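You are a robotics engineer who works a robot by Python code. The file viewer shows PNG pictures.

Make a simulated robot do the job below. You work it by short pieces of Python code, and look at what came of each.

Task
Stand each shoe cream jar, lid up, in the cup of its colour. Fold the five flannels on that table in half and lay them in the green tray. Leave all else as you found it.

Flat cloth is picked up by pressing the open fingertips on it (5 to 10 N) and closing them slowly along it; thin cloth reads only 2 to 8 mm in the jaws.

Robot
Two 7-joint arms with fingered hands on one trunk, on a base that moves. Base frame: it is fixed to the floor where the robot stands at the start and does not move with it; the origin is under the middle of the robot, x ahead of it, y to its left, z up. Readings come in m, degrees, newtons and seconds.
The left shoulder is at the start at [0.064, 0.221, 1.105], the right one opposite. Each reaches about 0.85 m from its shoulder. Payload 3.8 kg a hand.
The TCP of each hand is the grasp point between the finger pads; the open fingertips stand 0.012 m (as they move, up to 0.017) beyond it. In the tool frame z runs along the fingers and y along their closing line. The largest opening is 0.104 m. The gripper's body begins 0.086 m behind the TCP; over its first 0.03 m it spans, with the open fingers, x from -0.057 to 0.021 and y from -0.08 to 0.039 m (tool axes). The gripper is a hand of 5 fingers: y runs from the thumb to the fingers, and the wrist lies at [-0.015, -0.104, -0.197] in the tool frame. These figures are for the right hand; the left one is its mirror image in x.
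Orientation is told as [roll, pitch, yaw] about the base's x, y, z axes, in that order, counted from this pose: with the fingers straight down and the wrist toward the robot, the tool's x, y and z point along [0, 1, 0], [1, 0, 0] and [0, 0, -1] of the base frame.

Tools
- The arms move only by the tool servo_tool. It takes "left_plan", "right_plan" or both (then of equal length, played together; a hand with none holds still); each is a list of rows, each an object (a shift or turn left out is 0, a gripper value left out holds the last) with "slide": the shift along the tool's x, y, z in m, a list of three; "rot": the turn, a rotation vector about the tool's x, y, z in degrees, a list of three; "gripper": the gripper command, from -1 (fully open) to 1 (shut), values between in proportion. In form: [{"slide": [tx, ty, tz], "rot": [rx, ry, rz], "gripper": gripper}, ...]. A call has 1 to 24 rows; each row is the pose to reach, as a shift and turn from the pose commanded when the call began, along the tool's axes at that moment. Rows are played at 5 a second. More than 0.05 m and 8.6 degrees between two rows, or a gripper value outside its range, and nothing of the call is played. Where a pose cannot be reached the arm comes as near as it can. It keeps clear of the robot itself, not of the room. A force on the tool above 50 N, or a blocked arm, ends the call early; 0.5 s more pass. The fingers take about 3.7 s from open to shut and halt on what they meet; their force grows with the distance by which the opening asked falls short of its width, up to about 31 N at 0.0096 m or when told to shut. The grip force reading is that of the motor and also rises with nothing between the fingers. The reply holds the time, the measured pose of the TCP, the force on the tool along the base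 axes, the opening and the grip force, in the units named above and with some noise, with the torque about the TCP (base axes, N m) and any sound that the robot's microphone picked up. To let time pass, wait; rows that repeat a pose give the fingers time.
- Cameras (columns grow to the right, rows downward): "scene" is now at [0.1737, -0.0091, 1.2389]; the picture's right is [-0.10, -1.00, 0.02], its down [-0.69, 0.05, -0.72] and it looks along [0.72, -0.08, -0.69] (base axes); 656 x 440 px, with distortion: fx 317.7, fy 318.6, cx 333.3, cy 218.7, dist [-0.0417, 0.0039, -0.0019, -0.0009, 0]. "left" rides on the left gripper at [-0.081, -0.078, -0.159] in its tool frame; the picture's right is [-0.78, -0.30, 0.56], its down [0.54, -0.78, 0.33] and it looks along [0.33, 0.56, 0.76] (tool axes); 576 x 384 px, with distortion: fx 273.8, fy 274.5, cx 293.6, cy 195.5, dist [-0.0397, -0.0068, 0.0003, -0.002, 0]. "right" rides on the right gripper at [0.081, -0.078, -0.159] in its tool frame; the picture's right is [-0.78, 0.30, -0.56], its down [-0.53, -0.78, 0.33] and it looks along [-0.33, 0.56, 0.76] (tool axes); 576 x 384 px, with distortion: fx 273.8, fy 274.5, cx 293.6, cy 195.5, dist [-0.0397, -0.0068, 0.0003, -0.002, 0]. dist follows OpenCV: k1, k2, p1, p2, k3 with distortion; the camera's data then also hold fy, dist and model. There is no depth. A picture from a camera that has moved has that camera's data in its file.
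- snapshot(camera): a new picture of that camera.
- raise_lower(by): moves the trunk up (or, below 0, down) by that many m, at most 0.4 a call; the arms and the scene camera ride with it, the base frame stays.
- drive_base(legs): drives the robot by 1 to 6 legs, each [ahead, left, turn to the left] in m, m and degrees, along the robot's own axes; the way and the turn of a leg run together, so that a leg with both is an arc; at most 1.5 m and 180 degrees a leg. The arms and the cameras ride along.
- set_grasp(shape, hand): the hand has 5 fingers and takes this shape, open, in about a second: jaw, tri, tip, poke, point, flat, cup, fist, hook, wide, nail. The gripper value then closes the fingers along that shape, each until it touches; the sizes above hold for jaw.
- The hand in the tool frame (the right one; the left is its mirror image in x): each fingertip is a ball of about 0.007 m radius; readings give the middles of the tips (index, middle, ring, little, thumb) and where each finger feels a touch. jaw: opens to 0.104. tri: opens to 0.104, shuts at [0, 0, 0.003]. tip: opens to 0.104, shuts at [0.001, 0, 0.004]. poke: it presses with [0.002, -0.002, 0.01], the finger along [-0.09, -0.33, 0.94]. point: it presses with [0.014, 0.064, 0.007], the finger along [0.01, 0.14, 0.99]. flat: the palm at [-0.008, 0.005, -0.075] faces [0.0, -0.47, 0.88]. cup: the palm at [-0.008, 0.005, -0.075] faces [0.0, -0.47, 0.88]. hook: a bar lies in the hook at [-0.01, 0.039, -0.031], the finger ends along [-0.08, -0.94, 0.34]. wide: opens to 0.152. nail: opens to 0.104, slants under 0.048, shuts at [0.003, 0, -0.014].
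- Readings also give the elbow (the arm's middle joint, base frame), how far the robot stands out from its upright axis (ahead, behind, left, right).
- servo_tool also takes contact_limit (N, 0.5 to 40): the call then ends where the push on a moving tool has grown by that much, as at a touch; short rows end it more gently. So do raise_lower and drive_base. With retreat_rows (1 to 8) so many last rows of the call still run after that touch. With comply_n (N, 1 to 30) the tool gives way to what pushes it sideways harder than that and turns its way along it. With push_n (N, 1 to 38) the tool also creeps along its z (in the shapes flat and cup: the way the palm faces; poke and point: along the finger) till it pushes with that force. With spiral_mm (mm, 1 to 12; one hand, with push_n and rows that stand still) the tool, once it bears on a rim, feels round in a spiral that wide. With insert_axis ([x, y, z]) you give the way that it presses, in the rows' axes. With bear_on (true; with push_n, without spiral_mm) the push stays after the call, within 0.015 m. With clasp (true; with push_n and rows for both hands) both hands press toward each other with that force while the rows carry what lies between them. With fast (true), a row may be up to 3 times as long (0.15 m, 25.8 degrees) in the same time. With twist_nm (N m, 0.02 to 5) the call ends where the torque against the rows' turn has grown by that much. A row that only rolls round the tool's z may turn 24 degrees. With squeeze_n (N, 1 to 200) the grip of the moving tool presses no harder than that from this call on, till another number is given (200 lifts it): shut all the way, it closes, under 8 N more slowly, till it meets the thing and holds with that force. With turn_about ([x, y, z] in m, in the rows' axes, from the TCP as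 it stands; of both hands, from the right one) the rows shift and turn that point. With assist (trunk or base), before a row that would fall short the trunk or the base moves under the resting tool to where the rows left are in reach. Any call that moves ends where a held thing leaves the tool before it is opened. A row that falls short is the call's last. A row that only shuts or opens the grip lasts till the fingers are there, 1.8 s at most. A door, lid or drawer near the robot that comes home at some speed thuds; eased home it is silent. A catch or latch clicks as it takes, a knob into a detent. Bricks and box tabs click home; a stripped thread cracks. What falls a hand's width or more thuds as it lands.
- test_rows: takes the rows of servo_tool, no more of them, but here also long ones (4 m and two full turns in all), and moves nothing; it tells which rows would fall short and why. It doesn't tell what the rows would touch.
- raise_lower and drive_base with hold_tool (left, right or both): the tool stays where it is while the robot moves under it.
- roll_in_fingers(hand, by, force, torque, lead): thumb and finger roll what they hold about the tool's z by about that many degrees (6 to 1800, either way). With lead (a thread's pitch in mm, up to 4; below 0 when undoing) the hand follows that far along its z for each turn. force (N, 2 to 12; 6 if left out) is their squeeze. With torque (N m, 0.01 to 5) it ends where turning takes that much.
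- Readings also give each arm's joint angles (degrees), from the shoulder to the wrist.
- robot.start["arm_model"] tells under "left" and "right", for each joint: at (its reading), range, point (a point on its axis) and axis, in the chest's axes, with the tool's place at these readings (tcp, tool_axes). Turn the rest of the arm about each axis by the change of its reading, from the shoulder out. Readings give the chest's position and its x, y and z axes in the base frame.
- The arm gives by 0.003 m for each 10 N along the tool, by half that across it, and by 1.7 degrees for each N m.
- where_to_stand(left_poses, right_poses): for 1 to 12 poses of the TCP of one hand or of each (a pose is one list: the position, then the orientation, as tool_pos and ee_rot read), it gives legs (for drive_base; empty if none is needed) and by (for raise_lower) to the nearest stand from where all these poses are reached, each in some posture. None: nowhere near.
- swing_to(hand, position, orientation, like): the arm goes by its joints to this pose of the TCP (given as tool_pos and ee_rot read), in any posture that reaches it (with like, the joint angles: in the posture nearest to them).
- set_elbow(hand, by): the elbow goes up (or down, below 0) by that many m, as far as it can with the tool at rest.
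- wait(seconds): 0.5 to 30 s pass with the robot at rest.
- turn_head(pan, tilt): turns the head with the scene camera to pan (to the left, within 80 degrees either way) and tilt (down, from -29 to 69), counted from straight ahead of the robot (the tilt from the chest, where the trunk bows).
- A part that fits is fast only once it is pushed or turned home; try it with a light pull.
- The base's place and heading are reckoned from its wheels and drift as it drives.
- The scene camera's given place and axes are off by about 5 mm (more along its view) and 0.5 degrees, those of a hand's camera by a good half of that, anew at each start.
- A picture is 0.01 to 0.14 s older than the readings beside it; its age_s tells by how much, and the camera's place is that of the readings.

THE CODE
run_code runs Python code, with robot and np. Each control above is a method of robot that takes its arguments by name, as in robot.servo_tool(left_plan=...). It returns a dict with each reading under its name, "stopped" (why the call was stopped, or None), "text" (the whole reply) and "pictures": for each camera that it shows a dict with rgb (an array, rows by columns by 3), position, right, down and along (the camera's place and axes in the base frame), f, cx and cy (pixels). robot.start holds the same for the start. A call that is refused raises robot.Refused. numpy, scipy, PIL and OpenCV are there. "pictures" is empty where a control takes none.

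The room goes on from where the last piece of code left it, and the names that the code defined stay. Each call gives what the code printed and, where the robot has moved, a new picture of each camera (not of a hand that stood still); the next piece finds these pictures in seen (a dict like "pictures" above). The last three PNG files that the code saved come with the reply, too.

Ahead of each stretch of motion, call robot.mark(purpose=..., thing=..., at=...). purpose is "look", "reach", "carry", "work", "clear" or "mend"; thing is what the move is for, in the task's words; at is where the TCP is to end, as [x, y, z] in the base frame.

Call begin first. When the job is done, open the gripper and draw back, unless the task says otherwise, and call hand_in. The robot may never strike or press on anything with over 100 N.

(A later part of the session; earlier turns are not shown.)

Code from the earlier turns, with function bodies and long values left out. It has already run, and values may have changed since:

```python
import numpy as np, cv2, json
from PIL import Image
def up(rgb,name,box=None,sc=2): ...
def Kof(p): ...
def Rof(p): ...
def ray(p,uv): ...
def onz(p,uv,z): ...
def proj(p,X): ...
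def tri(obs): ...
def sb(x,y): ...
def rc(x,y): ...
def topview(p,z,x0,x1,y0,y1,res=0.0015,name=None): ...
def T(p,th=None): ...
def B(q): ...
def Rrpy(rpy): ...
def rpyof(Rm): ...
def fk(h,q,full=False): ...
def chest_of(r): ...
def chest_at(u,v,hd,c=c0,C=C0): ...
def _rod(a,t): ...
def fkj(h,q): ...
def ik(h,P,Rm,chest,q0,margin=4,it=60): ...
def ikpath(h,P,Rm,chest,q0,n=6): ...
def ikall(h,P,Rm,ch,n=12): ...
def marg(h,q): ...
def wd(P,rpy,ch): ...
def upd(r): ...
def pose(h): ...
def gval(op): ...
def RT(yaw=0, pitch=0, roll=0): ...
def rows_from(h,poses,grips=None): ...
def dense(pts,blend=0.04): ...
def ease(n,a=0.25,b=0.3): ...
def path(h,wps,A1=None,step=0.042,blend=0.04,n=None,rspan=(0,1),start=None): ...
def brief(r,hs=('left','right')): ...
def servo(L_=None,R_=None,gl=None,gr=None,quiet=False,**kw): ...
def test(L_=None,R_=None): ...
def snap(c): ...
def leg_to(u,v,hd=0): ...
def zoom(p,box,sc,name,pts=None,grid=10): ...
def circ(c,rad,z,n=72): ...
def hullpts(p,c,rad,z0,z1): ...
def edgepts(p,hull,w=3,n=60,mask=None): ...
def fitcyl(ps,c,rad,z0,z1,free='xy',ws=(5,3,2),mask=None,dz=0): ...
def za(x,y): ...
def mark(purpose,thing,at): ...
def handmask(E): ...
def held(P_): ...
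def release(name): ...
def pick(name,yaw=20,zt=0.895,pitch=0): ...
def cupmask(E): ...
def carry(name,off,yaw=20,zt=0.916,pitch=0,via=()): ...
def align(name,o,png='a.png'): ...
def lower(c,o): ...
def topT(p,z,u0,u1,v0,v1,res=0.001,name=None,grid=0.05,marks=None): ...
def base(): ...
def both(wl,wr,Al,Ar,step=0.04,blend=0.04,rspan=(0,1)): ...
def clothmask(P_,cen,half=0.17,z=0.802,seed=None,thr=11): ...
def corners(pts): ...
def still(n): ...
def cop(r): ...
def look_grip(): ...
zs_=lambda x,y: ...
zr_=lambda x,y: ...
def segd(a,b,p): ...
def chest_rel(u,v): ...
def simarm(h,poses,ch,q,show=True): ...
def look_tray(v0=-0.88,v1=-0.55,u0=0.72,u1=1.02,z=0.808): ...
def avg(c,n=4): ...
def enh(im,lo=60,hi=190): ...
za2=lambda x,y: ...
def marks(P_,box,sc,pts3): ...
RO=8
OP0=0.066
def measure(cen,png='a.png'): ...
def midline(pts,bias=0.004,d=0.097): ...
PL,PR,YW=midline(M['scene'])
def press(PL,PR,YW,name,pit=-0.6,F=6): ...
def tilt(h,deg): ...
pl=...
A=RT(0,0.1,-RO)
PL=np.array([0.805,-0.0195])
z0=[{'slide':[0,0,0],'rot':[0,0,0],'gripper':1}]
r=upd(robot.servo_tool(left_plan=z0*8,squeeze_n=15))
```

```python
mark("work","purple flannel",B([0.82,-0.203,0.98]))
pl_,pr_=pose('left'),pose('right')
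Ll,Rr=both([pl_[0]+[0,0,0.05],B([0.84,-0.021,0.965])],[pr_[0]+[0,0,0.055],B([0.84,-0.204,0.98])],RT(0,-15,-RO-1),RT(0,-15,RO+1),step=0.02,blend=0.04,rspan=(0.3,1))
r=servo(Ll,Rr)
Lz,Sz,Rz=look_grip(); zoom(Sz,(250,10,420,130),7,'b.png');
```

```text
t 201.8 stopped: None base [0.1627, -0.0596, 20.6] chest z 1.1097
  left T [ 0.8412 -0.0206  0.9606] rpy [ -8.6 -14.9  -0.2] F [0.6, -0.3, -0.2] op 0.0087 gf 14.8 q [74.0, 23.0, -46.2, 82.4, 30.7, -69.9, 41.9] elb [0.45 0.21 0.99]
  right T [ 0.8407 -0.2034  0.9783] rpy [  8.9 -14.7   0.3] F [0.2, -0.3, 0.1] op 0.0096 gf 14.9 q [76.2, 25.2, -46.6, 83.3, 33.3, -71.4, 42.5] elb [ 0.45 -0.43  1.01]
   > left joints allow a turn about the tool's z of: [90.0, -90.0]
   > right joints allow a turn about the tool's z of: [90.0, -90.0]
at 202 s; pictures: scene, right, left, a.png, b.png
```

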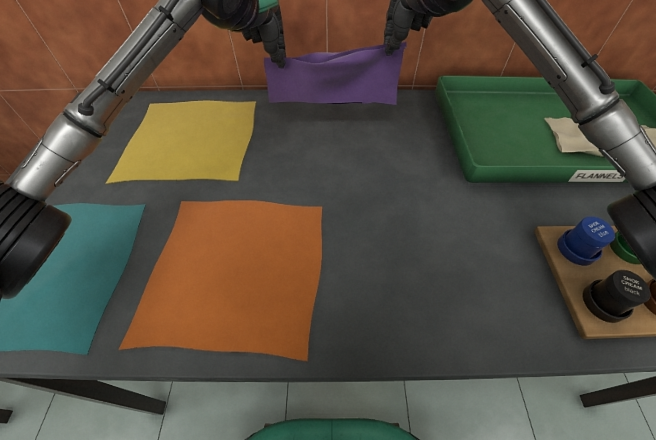

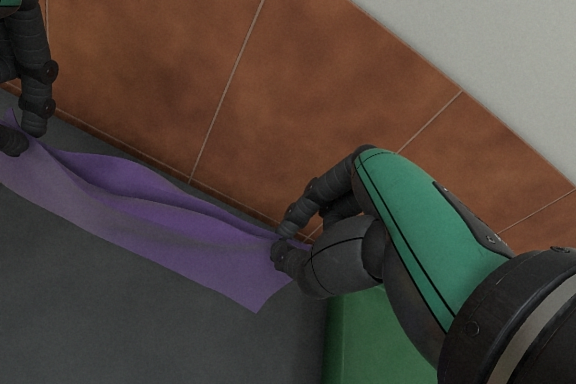

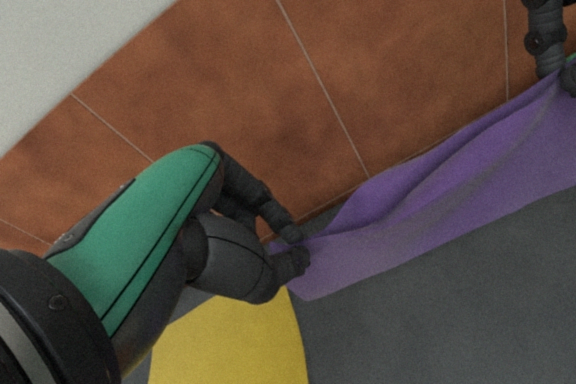

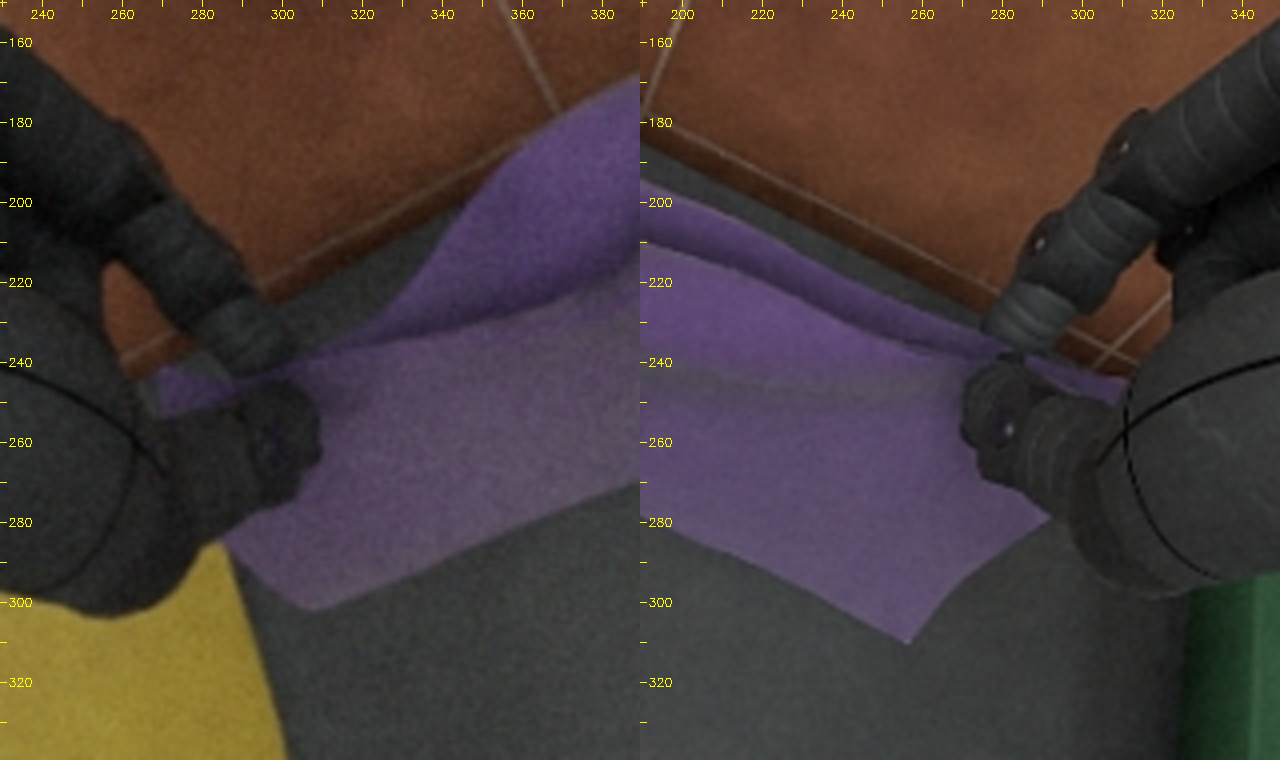

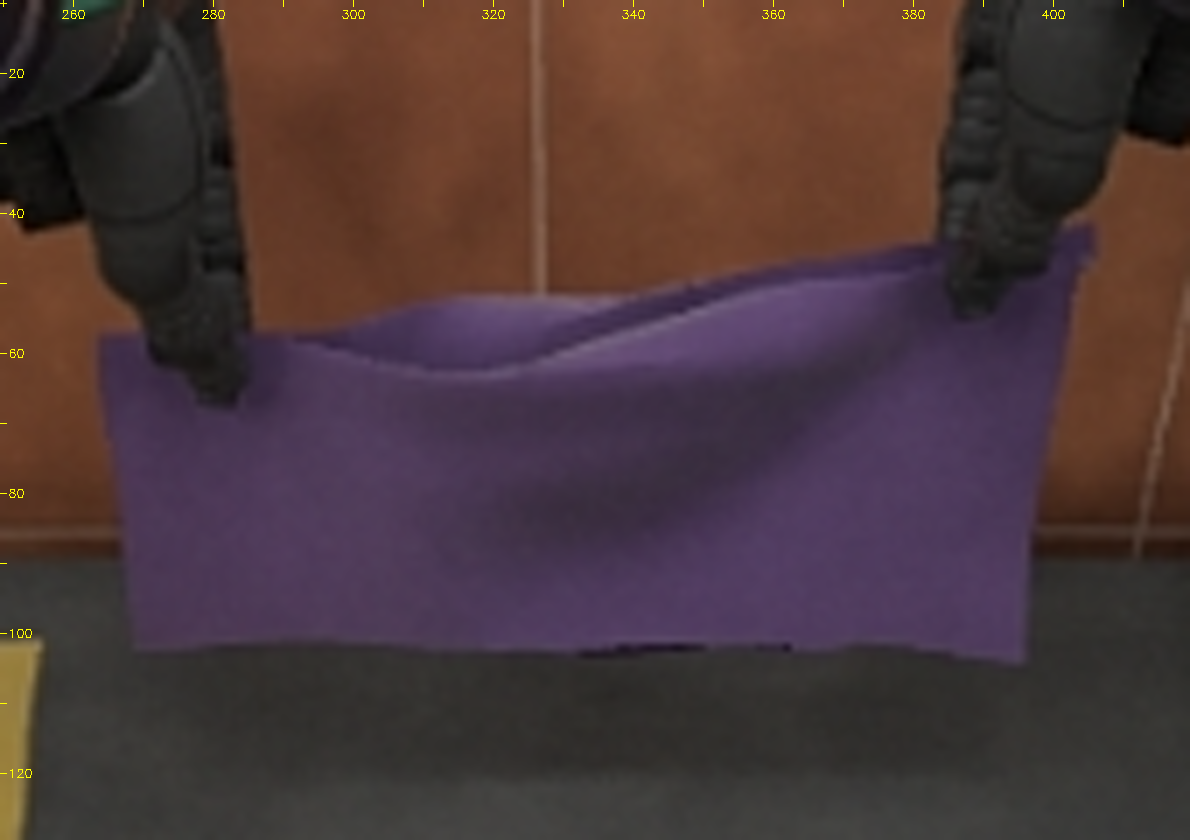

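```python
mark("carry","purple flannel",B([0.87,-0.585,0.835]))
r=upd(robot.drive_base(legs=[leg_to(0.137,-0.495)])); brief(r); print(base())
Lz,Sz,Rz=look_grip(); topT(Sz,0.84,0.62,1.08,-0.92,-0.25,name='b.png'); zoom(Sz,(250,10,420,130),7,'a.png');
```

```text
t 205.7 stopped: None base [0.297, -0.4263, 20.0] chest z 1.1099
  left T [ 0.8464 -0.4154  0.9609] rpy [ -8.7 -14.9  -0.6] F [0.6, 0.0, -0.1] op 0.0087 gf 15.1 q [74.0, 23.0, -46.1, 82.2, 30.7, -69.9, 41.7] elb [ 0.45 -0.19  0.99]
  right T [ 0.8444 -0.598   0.9786] rpy [  8.9 -14.7  -0.2] F [0.1, -0.2, 0.2] op 0.0096 gf 15.3 q [76.2, 25.2, -46.6, 83.3, 33.3, -71.4, 42.6] elb [ 0.46 -0.83  1.01]
[ 0.1329 -0.5023 -0.0389]
at 206 s; pictures: scene, right, left, b.png, a.png
```

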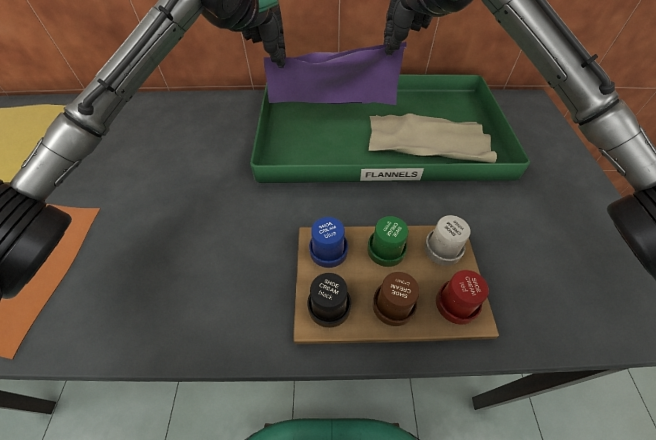

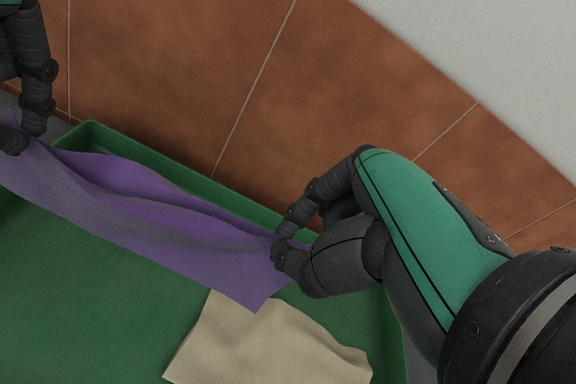

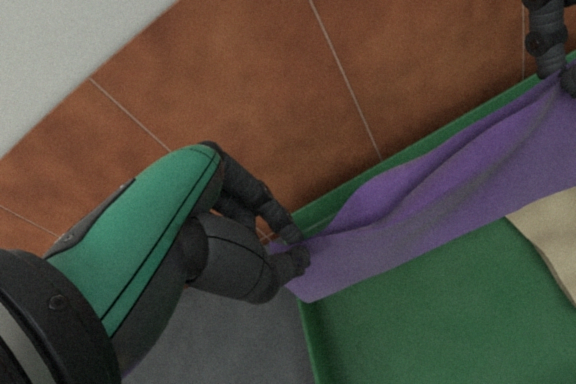

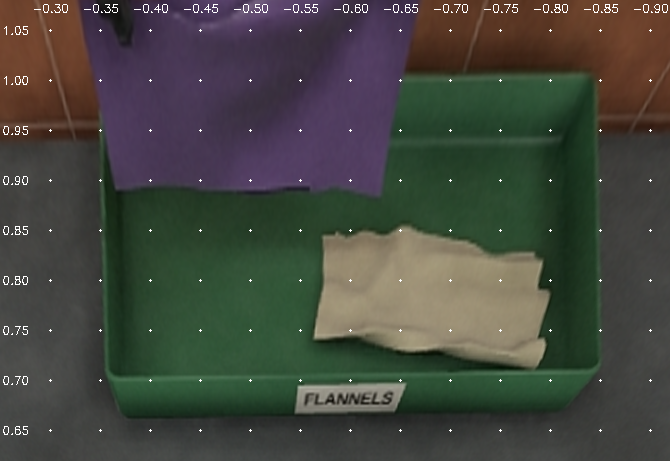

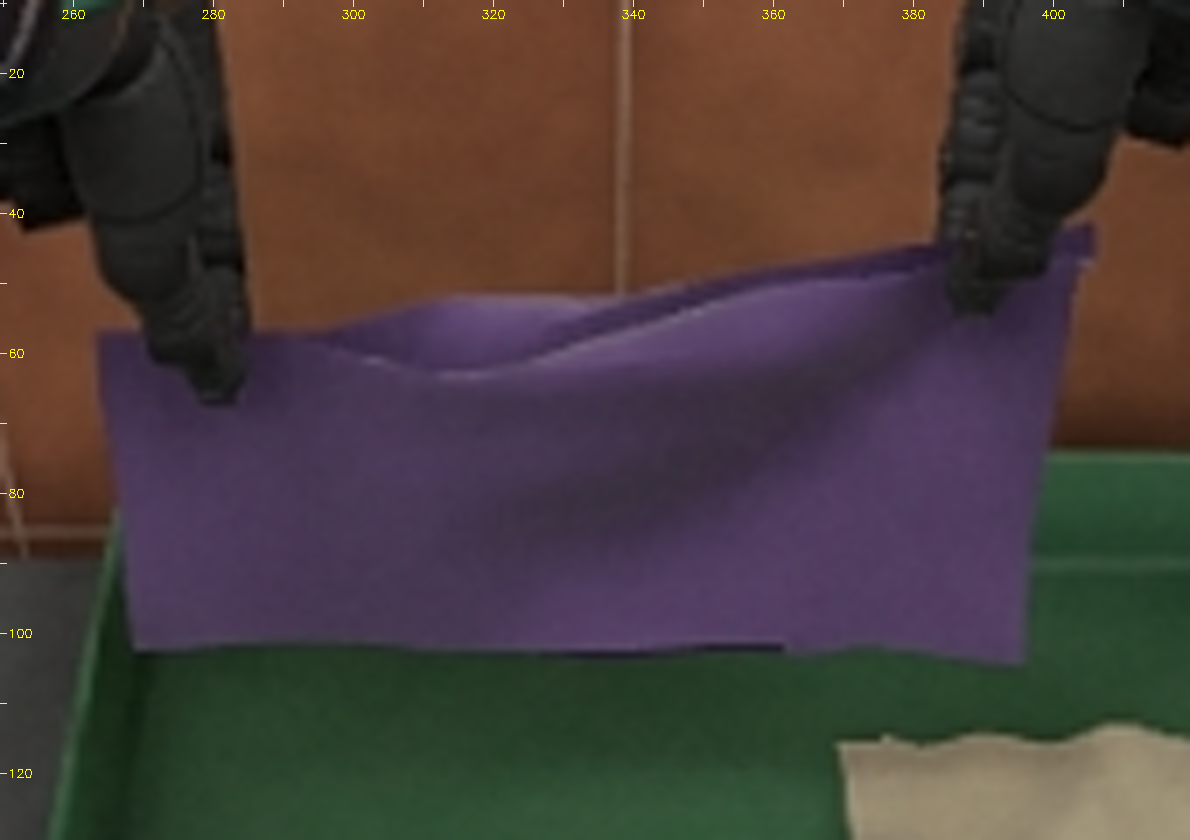

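```python
def lay(vl,vr,ue,hl,hr,zf=0.806,ro=9,pit=-32,du=0.0):
    # ue: where the free edges are to end; hl,hr: hanging lengths under each pinch
    def prof(h,v):
        e=np.sqrt(h*h-0.024**2); u0=min(ue-0.012+du,0.968)
        return [B([u0,v,zf+h+0.035]),B([u0,v,zf+h+0.004]),B([ue-0.45*e,v,zf+0.72*h]),B([ue-0.8*e,v,zf+0.43*h]),B([ue-e,v,zf+0.026])]
    Ll,Rr=both(prof(hl,vl),prof(hr,vr),RT(0,pit,-ro),RT(0,pit,ro),step=0.024,blend=0.025,rspan=(0,0.45))
    print(len(Ll),'rows'); tx=robot.test_rows(left_plan=rows_from('left',Ll),right_plan=rows_from('right',Rr))['text']
    if not tx.startswith('every'): print(tx); return None
    return servo(Ll,Rr)
vl,vr=-0.404,-0.587
r=lay(vl,vr,0.98,0.080,0.098)
Lz,Sz,Rz=look_grip(); look_tray(-0.66,-0.33)
```

```text
15 rows
t 209.5 stopped: None base [0.297, -0.4263, 20.0] chest z 1.1098
  left T [ 0.9039 -0.4045  0.8321] rpy [ -9.  -32.    0.2] F [0.5, -0.5, -0.3] op 0.0087 gf 15.2 q [59.1, 18.9, -46.2, 68.8, 2.5, -35.4, 52.4] elb [ 0.42 -0.21  0.93]
  right T [ 0.8847 -0.5877  0.8322] rpy [  9.  -31.9  -0.1] F [0.0, -0.5, 0.2] op 0.0096 gf 14.9 q [57.3, 21.0, -48.0, 74.8, 0.5, -38.8, 56.1] elb [ 0.41 -0.81  0.92]
   > left joints allow a turn about the tool's z of: [30.0, -90.0]
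   > right joints allow a turn about the tool's z of: [100.0, -30.0]
at 210 s; pictures: scene, right, left, a.png, b.png
```

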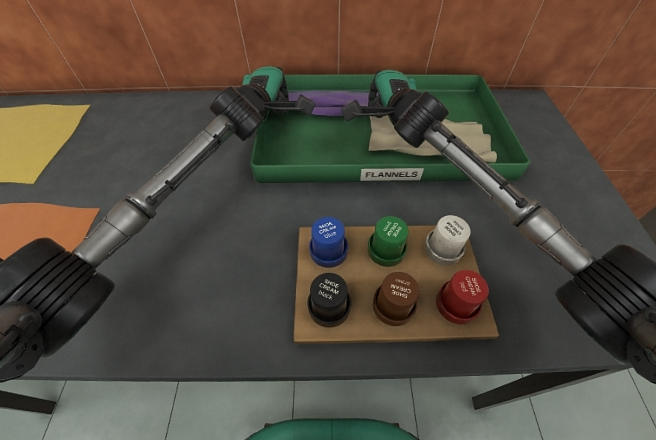

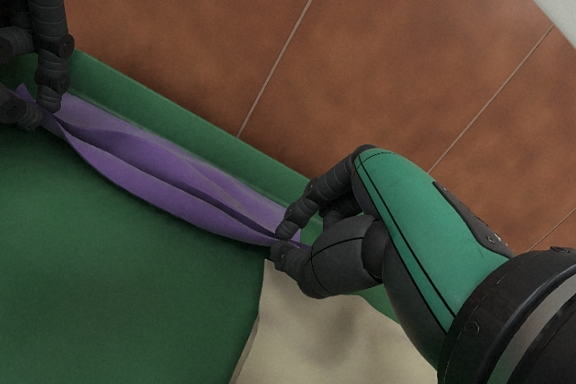

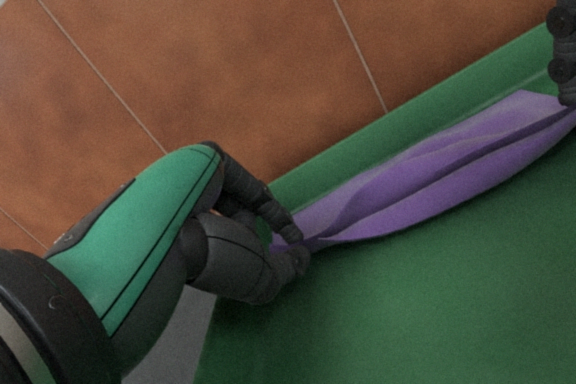

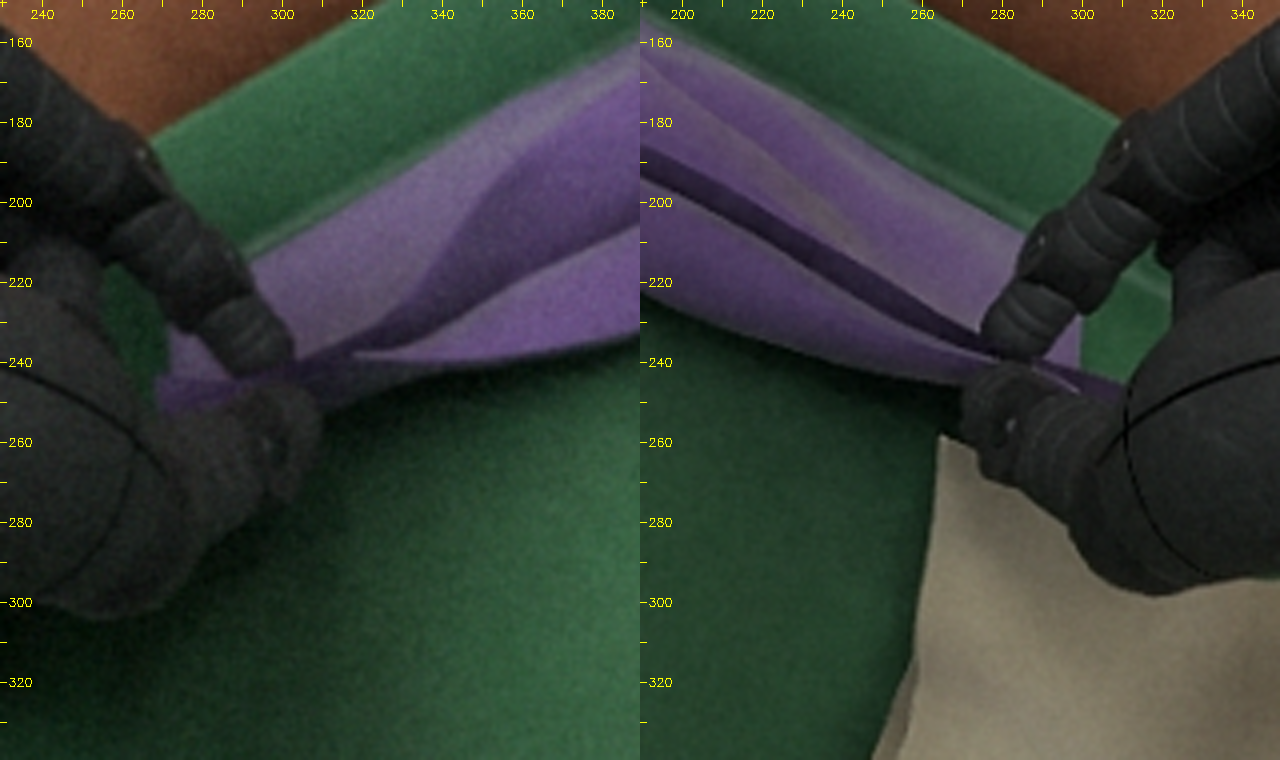

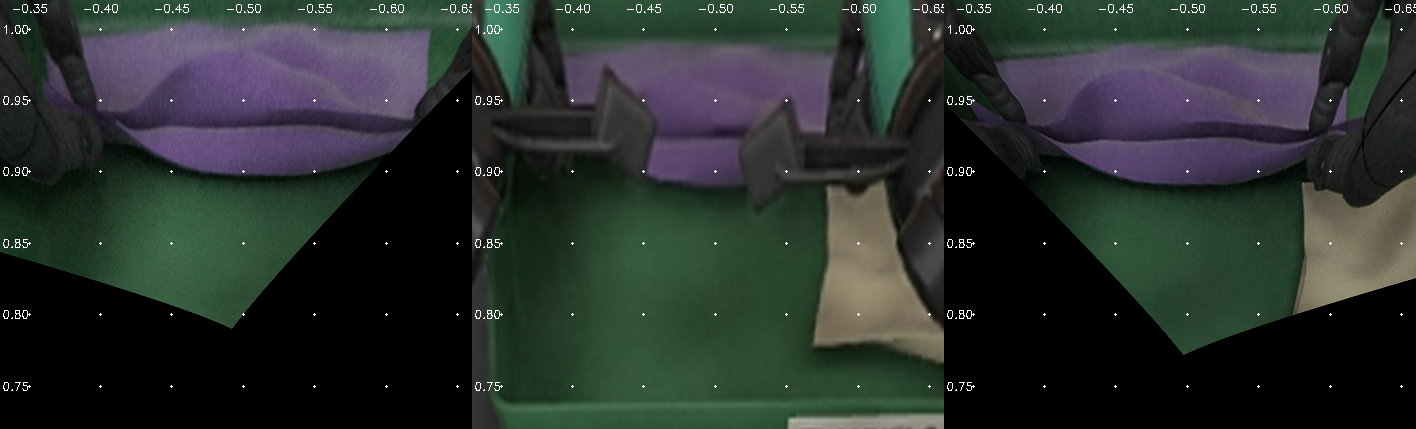

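```python
def letgo(name,back=0.035,zend=0.96,uend=0.76):
    pl_,pr_=pose('left'),pose('right'); G=gval(0.034); n=5
    a,b=T(pl_[0]),T(pr_[0]); vm=(a[1]+b[1])/2
    mark("clear",name+" flannel",B([uend,vm-0.103,zend]))
    servo([(pl_[0]+[0,0,0.002*i],pl_[1]) for i in range(1,n+1)],[(pr_[0]+[0,0,0.002*i],pr_[1]) for i in range(1,n+1)],gl=[G]*n,gr=[G]*n,quiet=True)
    def w(a,sg): return [B(a+[-back,0,0.016]),B(a+[-back-0.02,0,0.055]),B([uend,vm+sg*0.103,zend])]
    Ll,Rr=both(w(a,1),w(b,-1),RT(0,-8,-RO),RT(0,-8,RO),step=0.028,blend=0.02,rspan=(0.35,1))
    return servo(Ll,Rr,gl=[None]*4+[gval(OP0)]*(len(Ll)-4),gr=[None]*4+[gval(OP0)]*(len(Ll)-4))
r=letgo('purple')
Lz,Rz,Sz=avg('left'),avg('right'),avg('scene'); look_tray(-0.66,-0.33)
Image.fromarray(np.vstack([enh(zoom(Rz,(30,90,330,290),4,None),20,140),enh(zoom(Lz,(260,90,560,270),4,None),20,140)])).save('a.png')
```

```text
t 213.2 stopped: None base [0.297, -0.4263, 20.0] chest z 1.1101
  left T [ 0.7598 -0.3927  0.96  ] rpy [-7.9 -8.1 -0.1] F [0.6, 0.4, 0.4] op 0.065 gf 0.0 q [66.2, 29.9, -39.7, 101.8, 34.1, -85.6, 44.5] elb [ 0.43 -0.15  0.97]
  right T [ 0.7595 -0.5989  0.9599] rpy [ 8.3 -8.2  0.3] F [0.3, -0.2, 0.4] op 0.0664 gf 0.1 q [67.1, 29.4, -41.2, 101.5, 34.1, -85.2, 46.0] elb [ 0.43 -0.85  0.97]
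   > left joints allow a turn about the tool's z of: [130.0, -130.0]
   > right joints allow a turn about the tool's z of: [130.0, -130.0]
at 213 s; pictures: scene, right, left, b.png, a.png
```

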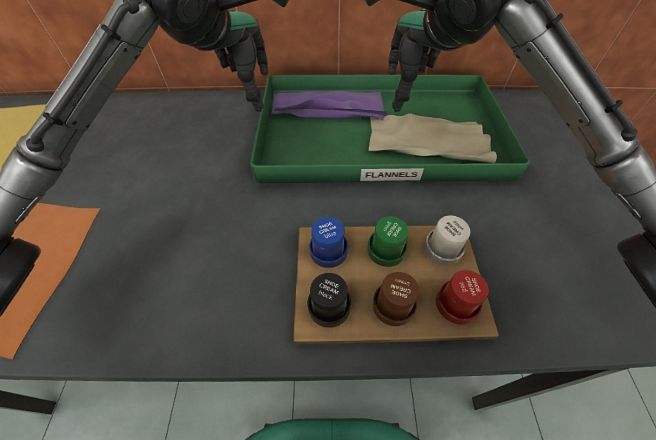

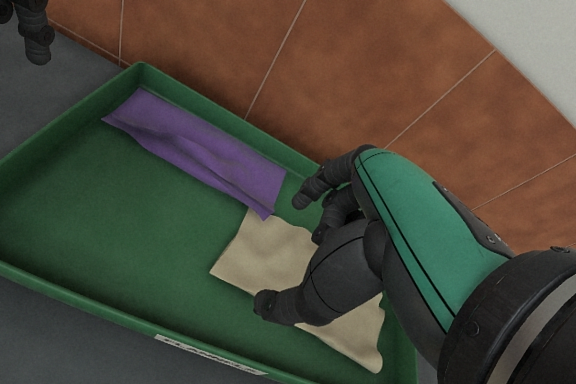

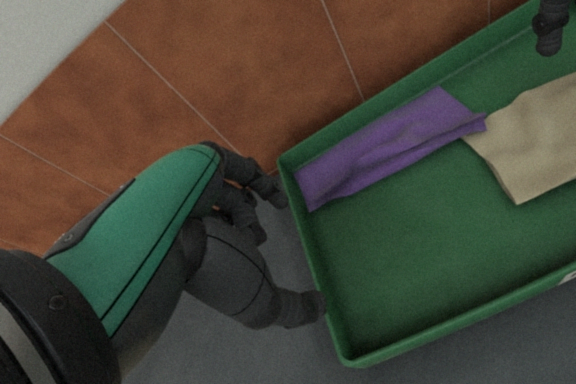

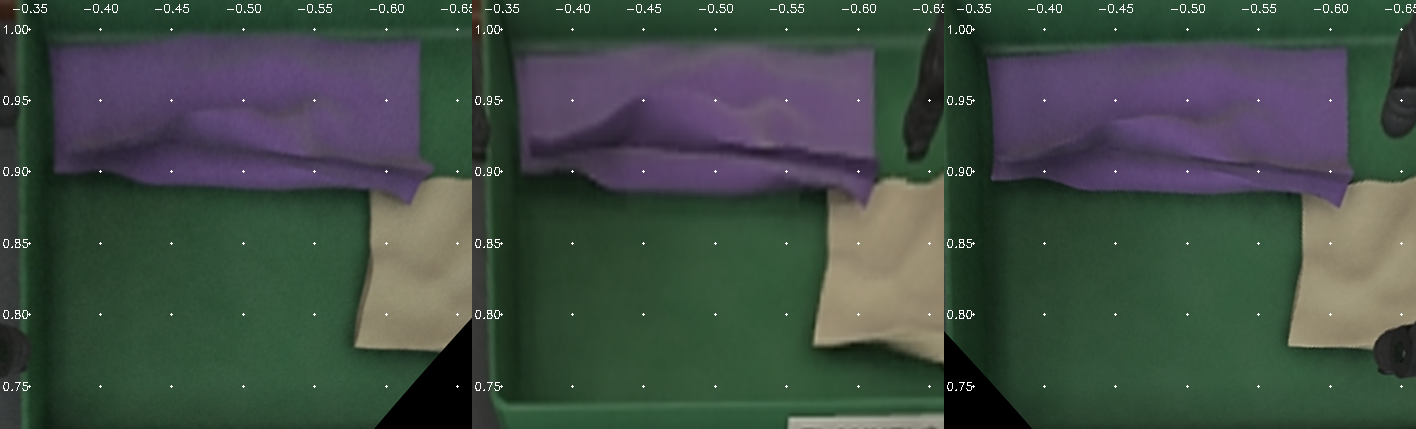

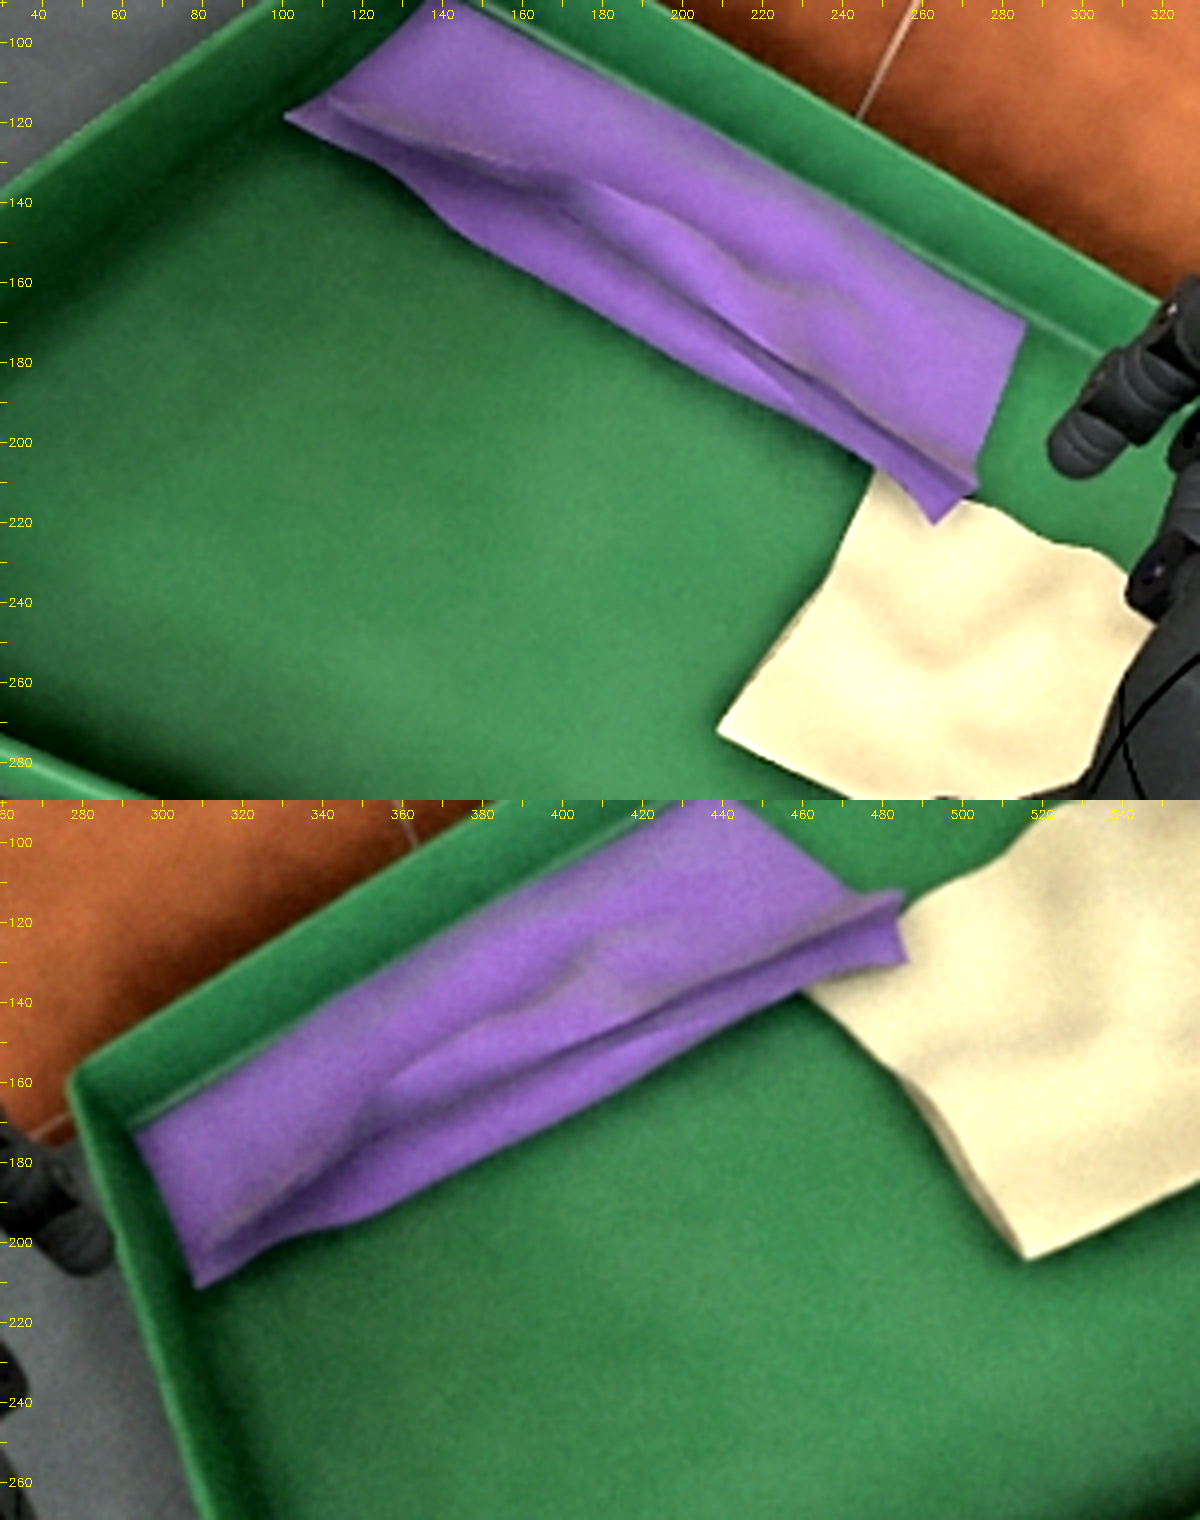

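```python
Sz=avg('scene',6)
Image.fromarray(enh(zoom(Sz,(262,80,402,130),10,None),20,150)).save('a.png')
Image.fromarray(np.hstack([enh(zoom(Rz,(225,165,295,235),10,None),20,140),enh(zoom(Lz,(435,80,505,150),10,None),20,140)])).save('b.png')
Image.fromarray(np.hstack([enh(zoom(Rz,(95,85,165,155),10,None),20,140),enh(zoom(Lz,(285,150,355,220),10,None),20,140)])).save('c.png')
```

```text
at 213 s; pictures: a.png, b.png, c.png
```

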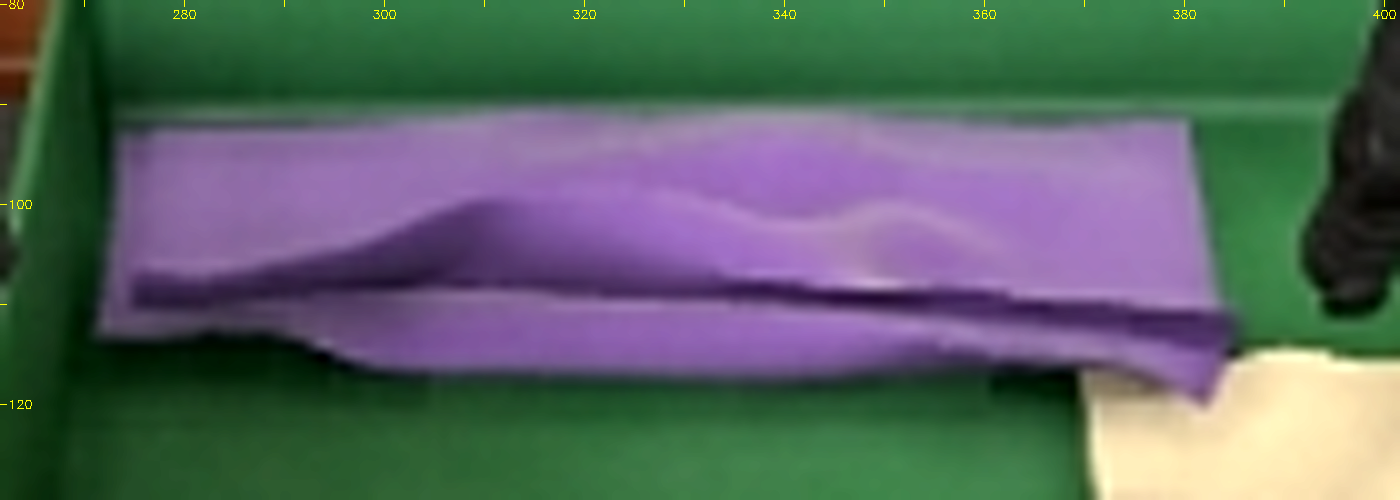

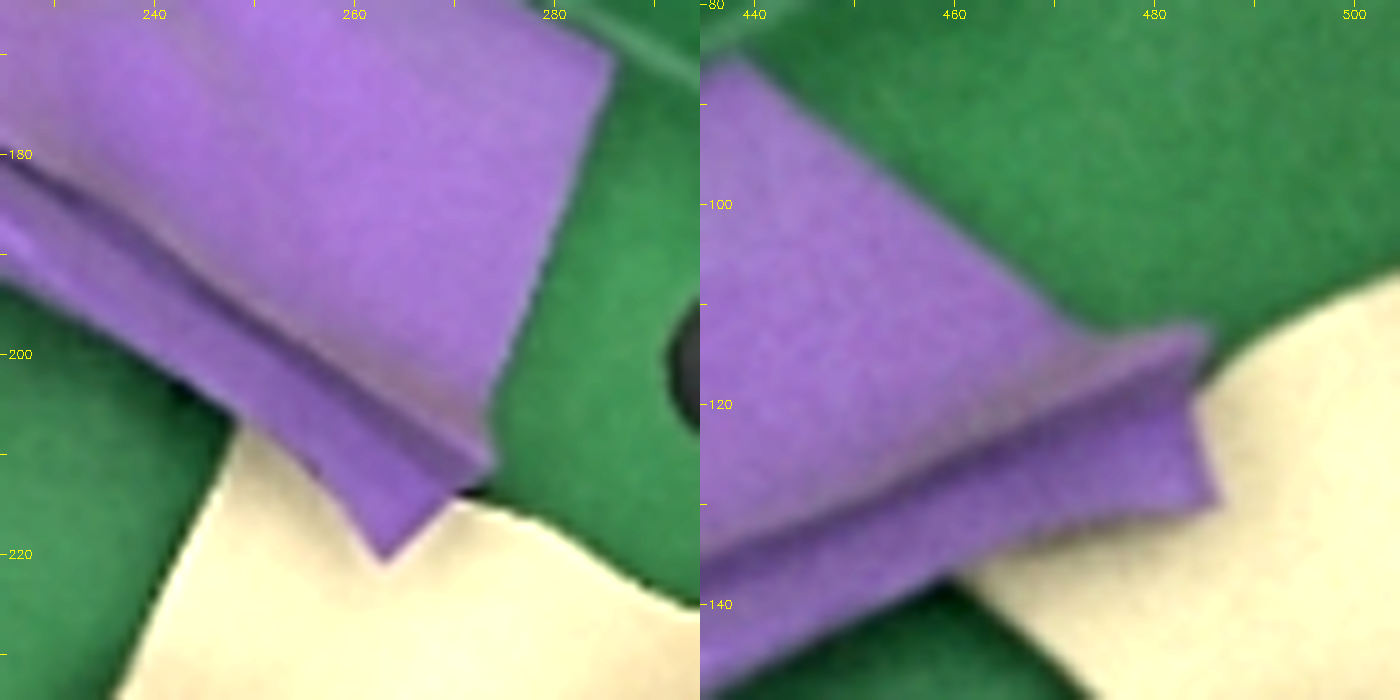

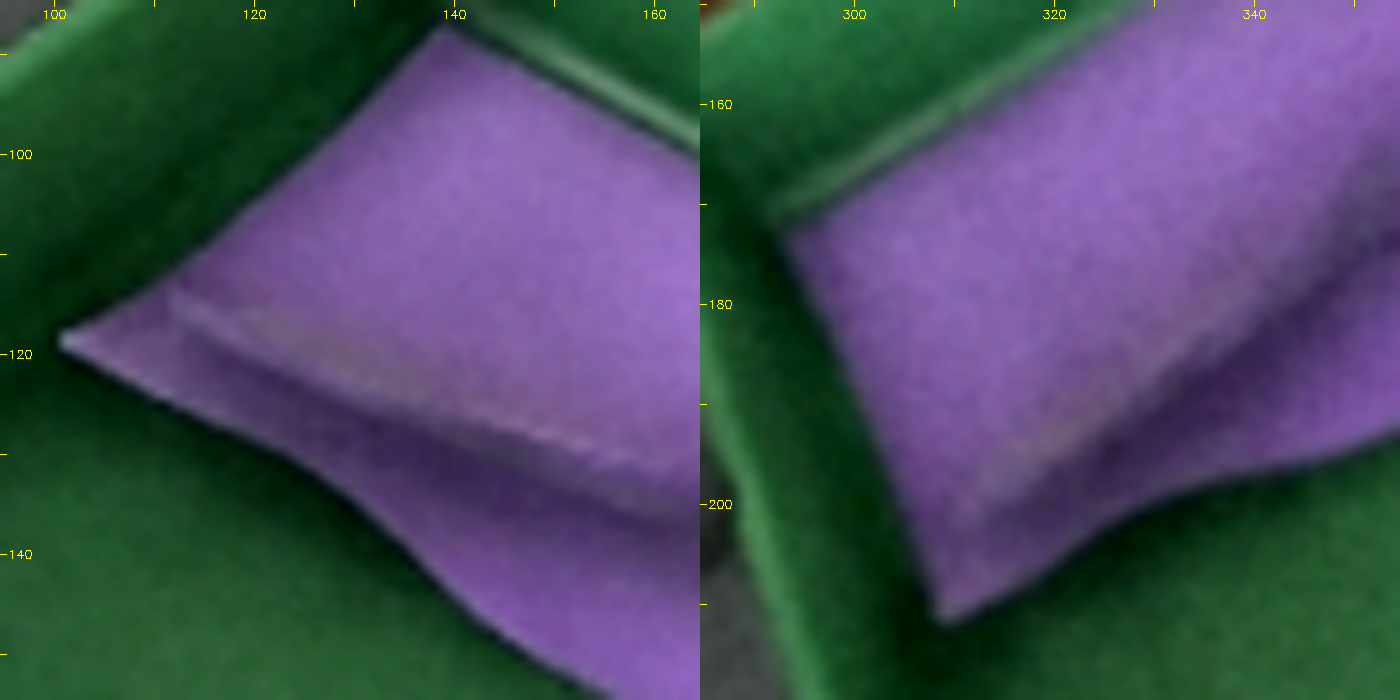

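```python
for nm,a,b in (('ridge R',(385.3,112),(274,211)),('ridge L',(275,107.5),(111.5,113.3)),('lip R',(382.3,120),(263,221)),('lip L',(271,113.3),(100.3,118.7)),('edge R',(380.3,91.7),(286,170.3)),('edge L',(273.5,92.5),(139,87))):
    X,e=tri([(Sz,a),(Rz,b)]); print(nm,T(X),e[0])
sc=np.array([(280,107),(290,105.5),(300,102.5),(310,99.7),(320,98.2),(330,99.3),(340,101.7),(350,99.7)])
rcv=np.array([(111.5,113.3),(125,121),(140,127),(160,132.5),(175,134.5),(190,141),(203,150),(213,159),(228,163),(240,170),(250,180)],float)
tt=np.linspace(0,len(rcv)-1,300); rd=np.c_[np.interp(tt,range(len(rcv)),rcv[:,0]),np.interp(tt,range(len(rcv)),rcv[:,1])]
for a in sc:
    best=min((tri([(Sz,a),(Rz,b)]) for b in rd),key=lambda t:np.abs(t[1][1]).sum()); print(a,T(best[0]))
```

```text
ridge R [ 0.8931 -0.6134  0.8159] [ 0.4 -0.1]
ridge L [ 0.8984 -0.3749  0.8232] [-0. -0.]
lip R [ 0.8738 -0.6057  0.8093] [ 0.3 -0. ]
lip L [ 0.8895 -0.3664  0.8146] [0.1 0.1]
edge R [ 0.9885 -0.6115  0.8056] [-0.1  0. ]
edge L [ 0.9783 -0.3605  0.8094] [0.1 0.1]
[280. 107.] [ 0.8963 -0.3863  0.8256]
[290.  105.5] [ 0.8951 -0.4084  0.83  ]
[300.  102.5] [ 0.8954 -0.4302  0.8369]
[310.   99.7] [ 0.9075 -0.4506  0.8358]
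[320.   98.2] [ 0.9098 -0.4719  0.8379]
[330.   99.3] [ 0.9084 -0.4932  0.8362]
[340.  101.7] [ 0.9158 -0.5148  0.8257]
[350.   99.7] [ 0.9154 -0.5362  0.8308]
at 213 s; pictures: none, as the robot has not moved
```

```python
PLp=np.array([0.897,-0.428])
mark("mend","purple flannel",B([*PLp,0.831]))
pl=path('left',[B([0.895,-0.428,0.90]),B([*PLp,0.831])],RT(0,-8,-5),step=0.028,blend=0.04)
tx=robot.test_rows(left_plan=rows_from('left',pl))['text']; print(len(pl),tx[:150])
if tx.startswith('every'):
    r=servo(L_=pl,gl=[gval(0.036)]*len(pl))
    Lz,Rz,Sz=snap('left'),snap('right'),snap('scene')
    Image.fromarray(np.hstack([enh(zoom(Lz,(230,170,420,330),4,None),20,140),enh(zoom(Rz,(85,70,245,230),4,None),20,140)])).save('a.png')
```

```text
10 every row is in reach
left fingertips at the last pose, as now bent (base frame): [[1.027, -0.082, 0.832], [0.975, -0.086, 0.875], [0.965, -0.072, 0.8
t 215.5 stopped: None base [0.297, -0.4263, 20.0] chest z 1.1097
  left T [ 0.8959 -0.4283  0.8309] rpy [-5.1 -7.7  0.1] F [0.3, 0.1, -0.3] op 0.0331 gf 0.1 q [74.4, 8.6, -48.7, 50.1, 26.9, -56.4, 34.7] elb [ 0.47 -0.26  0.99]
   > left joints allow a turn about the tool's z of: [40.0, -40.0]
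at 216 s; pictures: scene, left, a.png
```

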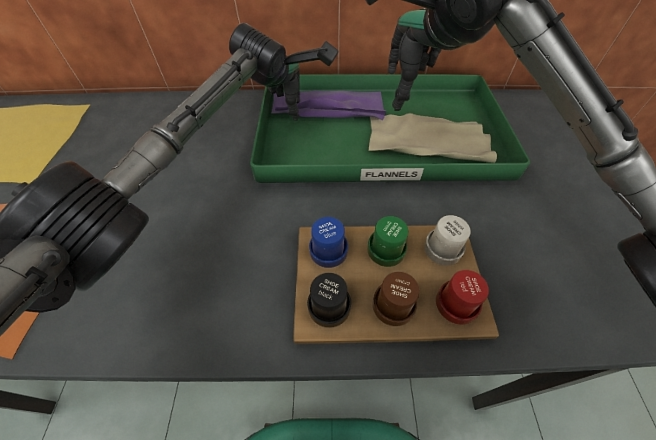

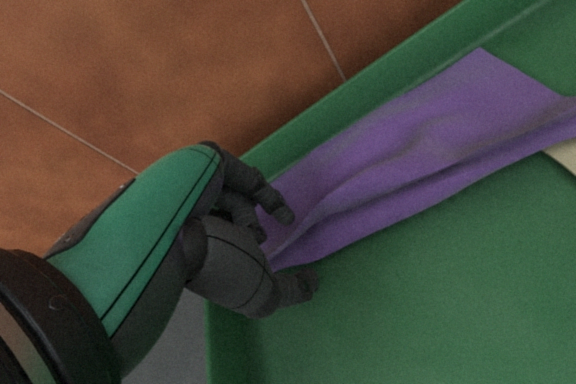

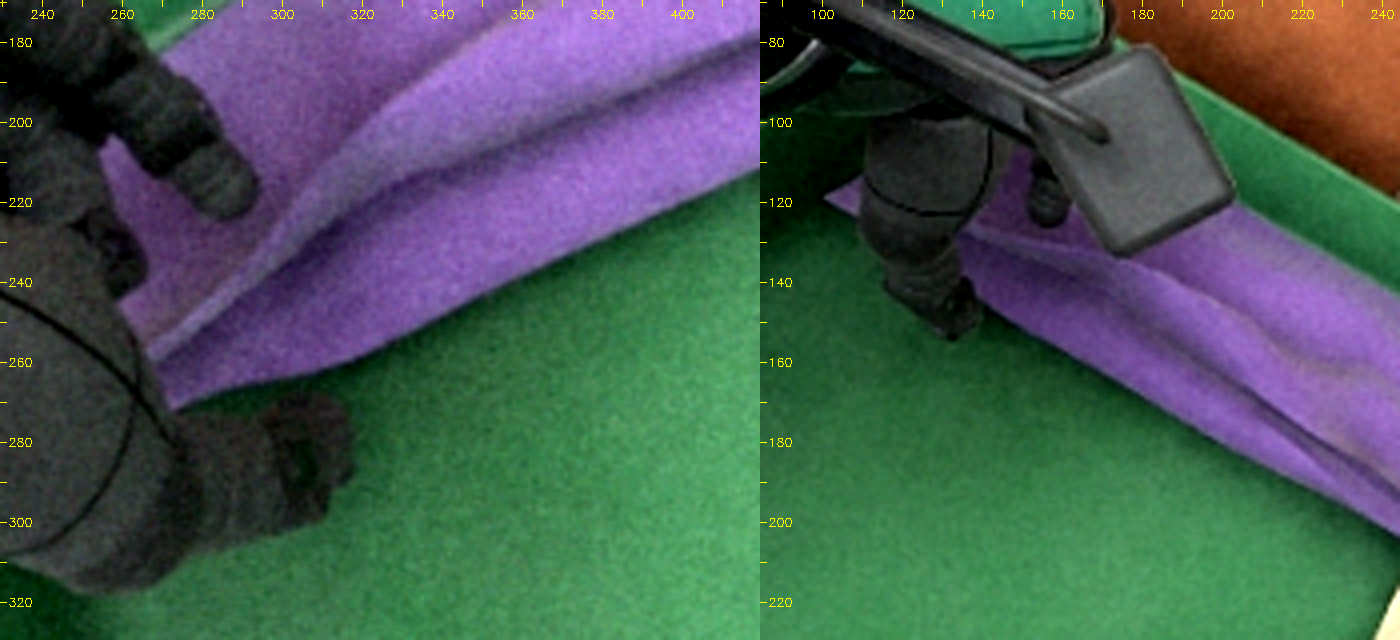

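```python
r=upd(robot.servo_tool(left_plan=z0*3,squeeze_n=12)); brief(r,['left']); print(r['left_fingertips'])
Lz,Rz=snap('left'),snap('right')
i1=np.hstack([enh(zoom(Lz,(230,170,420,330),3,None),20,140),enh(zoom(Rz,(85,70,275,230),3,None),20,140)])
if r['left_finger_force']>8:
    pl=path('left',[B([0.905,-0.428,0.858]),B([0.928,-0.428,0.882])],RT(0,-18,-5),step=0.012,blend=0.02)
    r=servo(L_=pl)
Lz,Rz,Sz=snap('left'),snap('right'),snap('scene')
Image.fromarray(np.vstack([i1,np.hstack([enh(zoom(Lz,(230,170,420,330),3,None),20,140),enh(zoom(Rz,(85,70,275,230),3,None),20,140)])])).save('a.png')
Image.fromarray(enh(zoom(Sz,(262,60,402,130),9,None),20,150)).save('b.png')
```

```text
t 217.4 stopped: None base [0.297, -0.4263, 20.0] chest z 1.1097
  left T [ 0.8961 -0.4283  0.8305] rpy [-5.1 -7.7  0.1] F [0.4, 0.2, -0.1] op 0.0 gf 12.4 q [74.5, 8.5, -48.7, 50.0, 26.9, -56.3, 34.6] elb [ 0.47 -0.26  0.99]
   > left joints allow a turn about the tool's z of: [40.0, -40.0]
[[-0.0028, 0.0021, 0.0038], [0.0092, -0.0037, -0.0506], [0.0256, -0.0073, -0.0583], [0.0362, -0.0085, -0.0648], [0.0014, -0.0059, 0.0029]]
t 219.4 stopped: None base [0.297, -0.4263, 20.0] chest z 1.1097
  left T [ 0.9283 -0.428   0.8822] rpy [ -5.1 -18.2  -0. ] F [1.0, -0.3, 0.0] op 0.0 gf 2.8 q [76.4, 8.8, -48.3, 51.1, 21.1, -50.0, 37.4] elb [ 0.47 -0.26  1.  ]
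   > left joints allow a turn about the tool's z of: [40.0, -40.0]
at 219 s; pictures: scene, left, a.png, b.png
```

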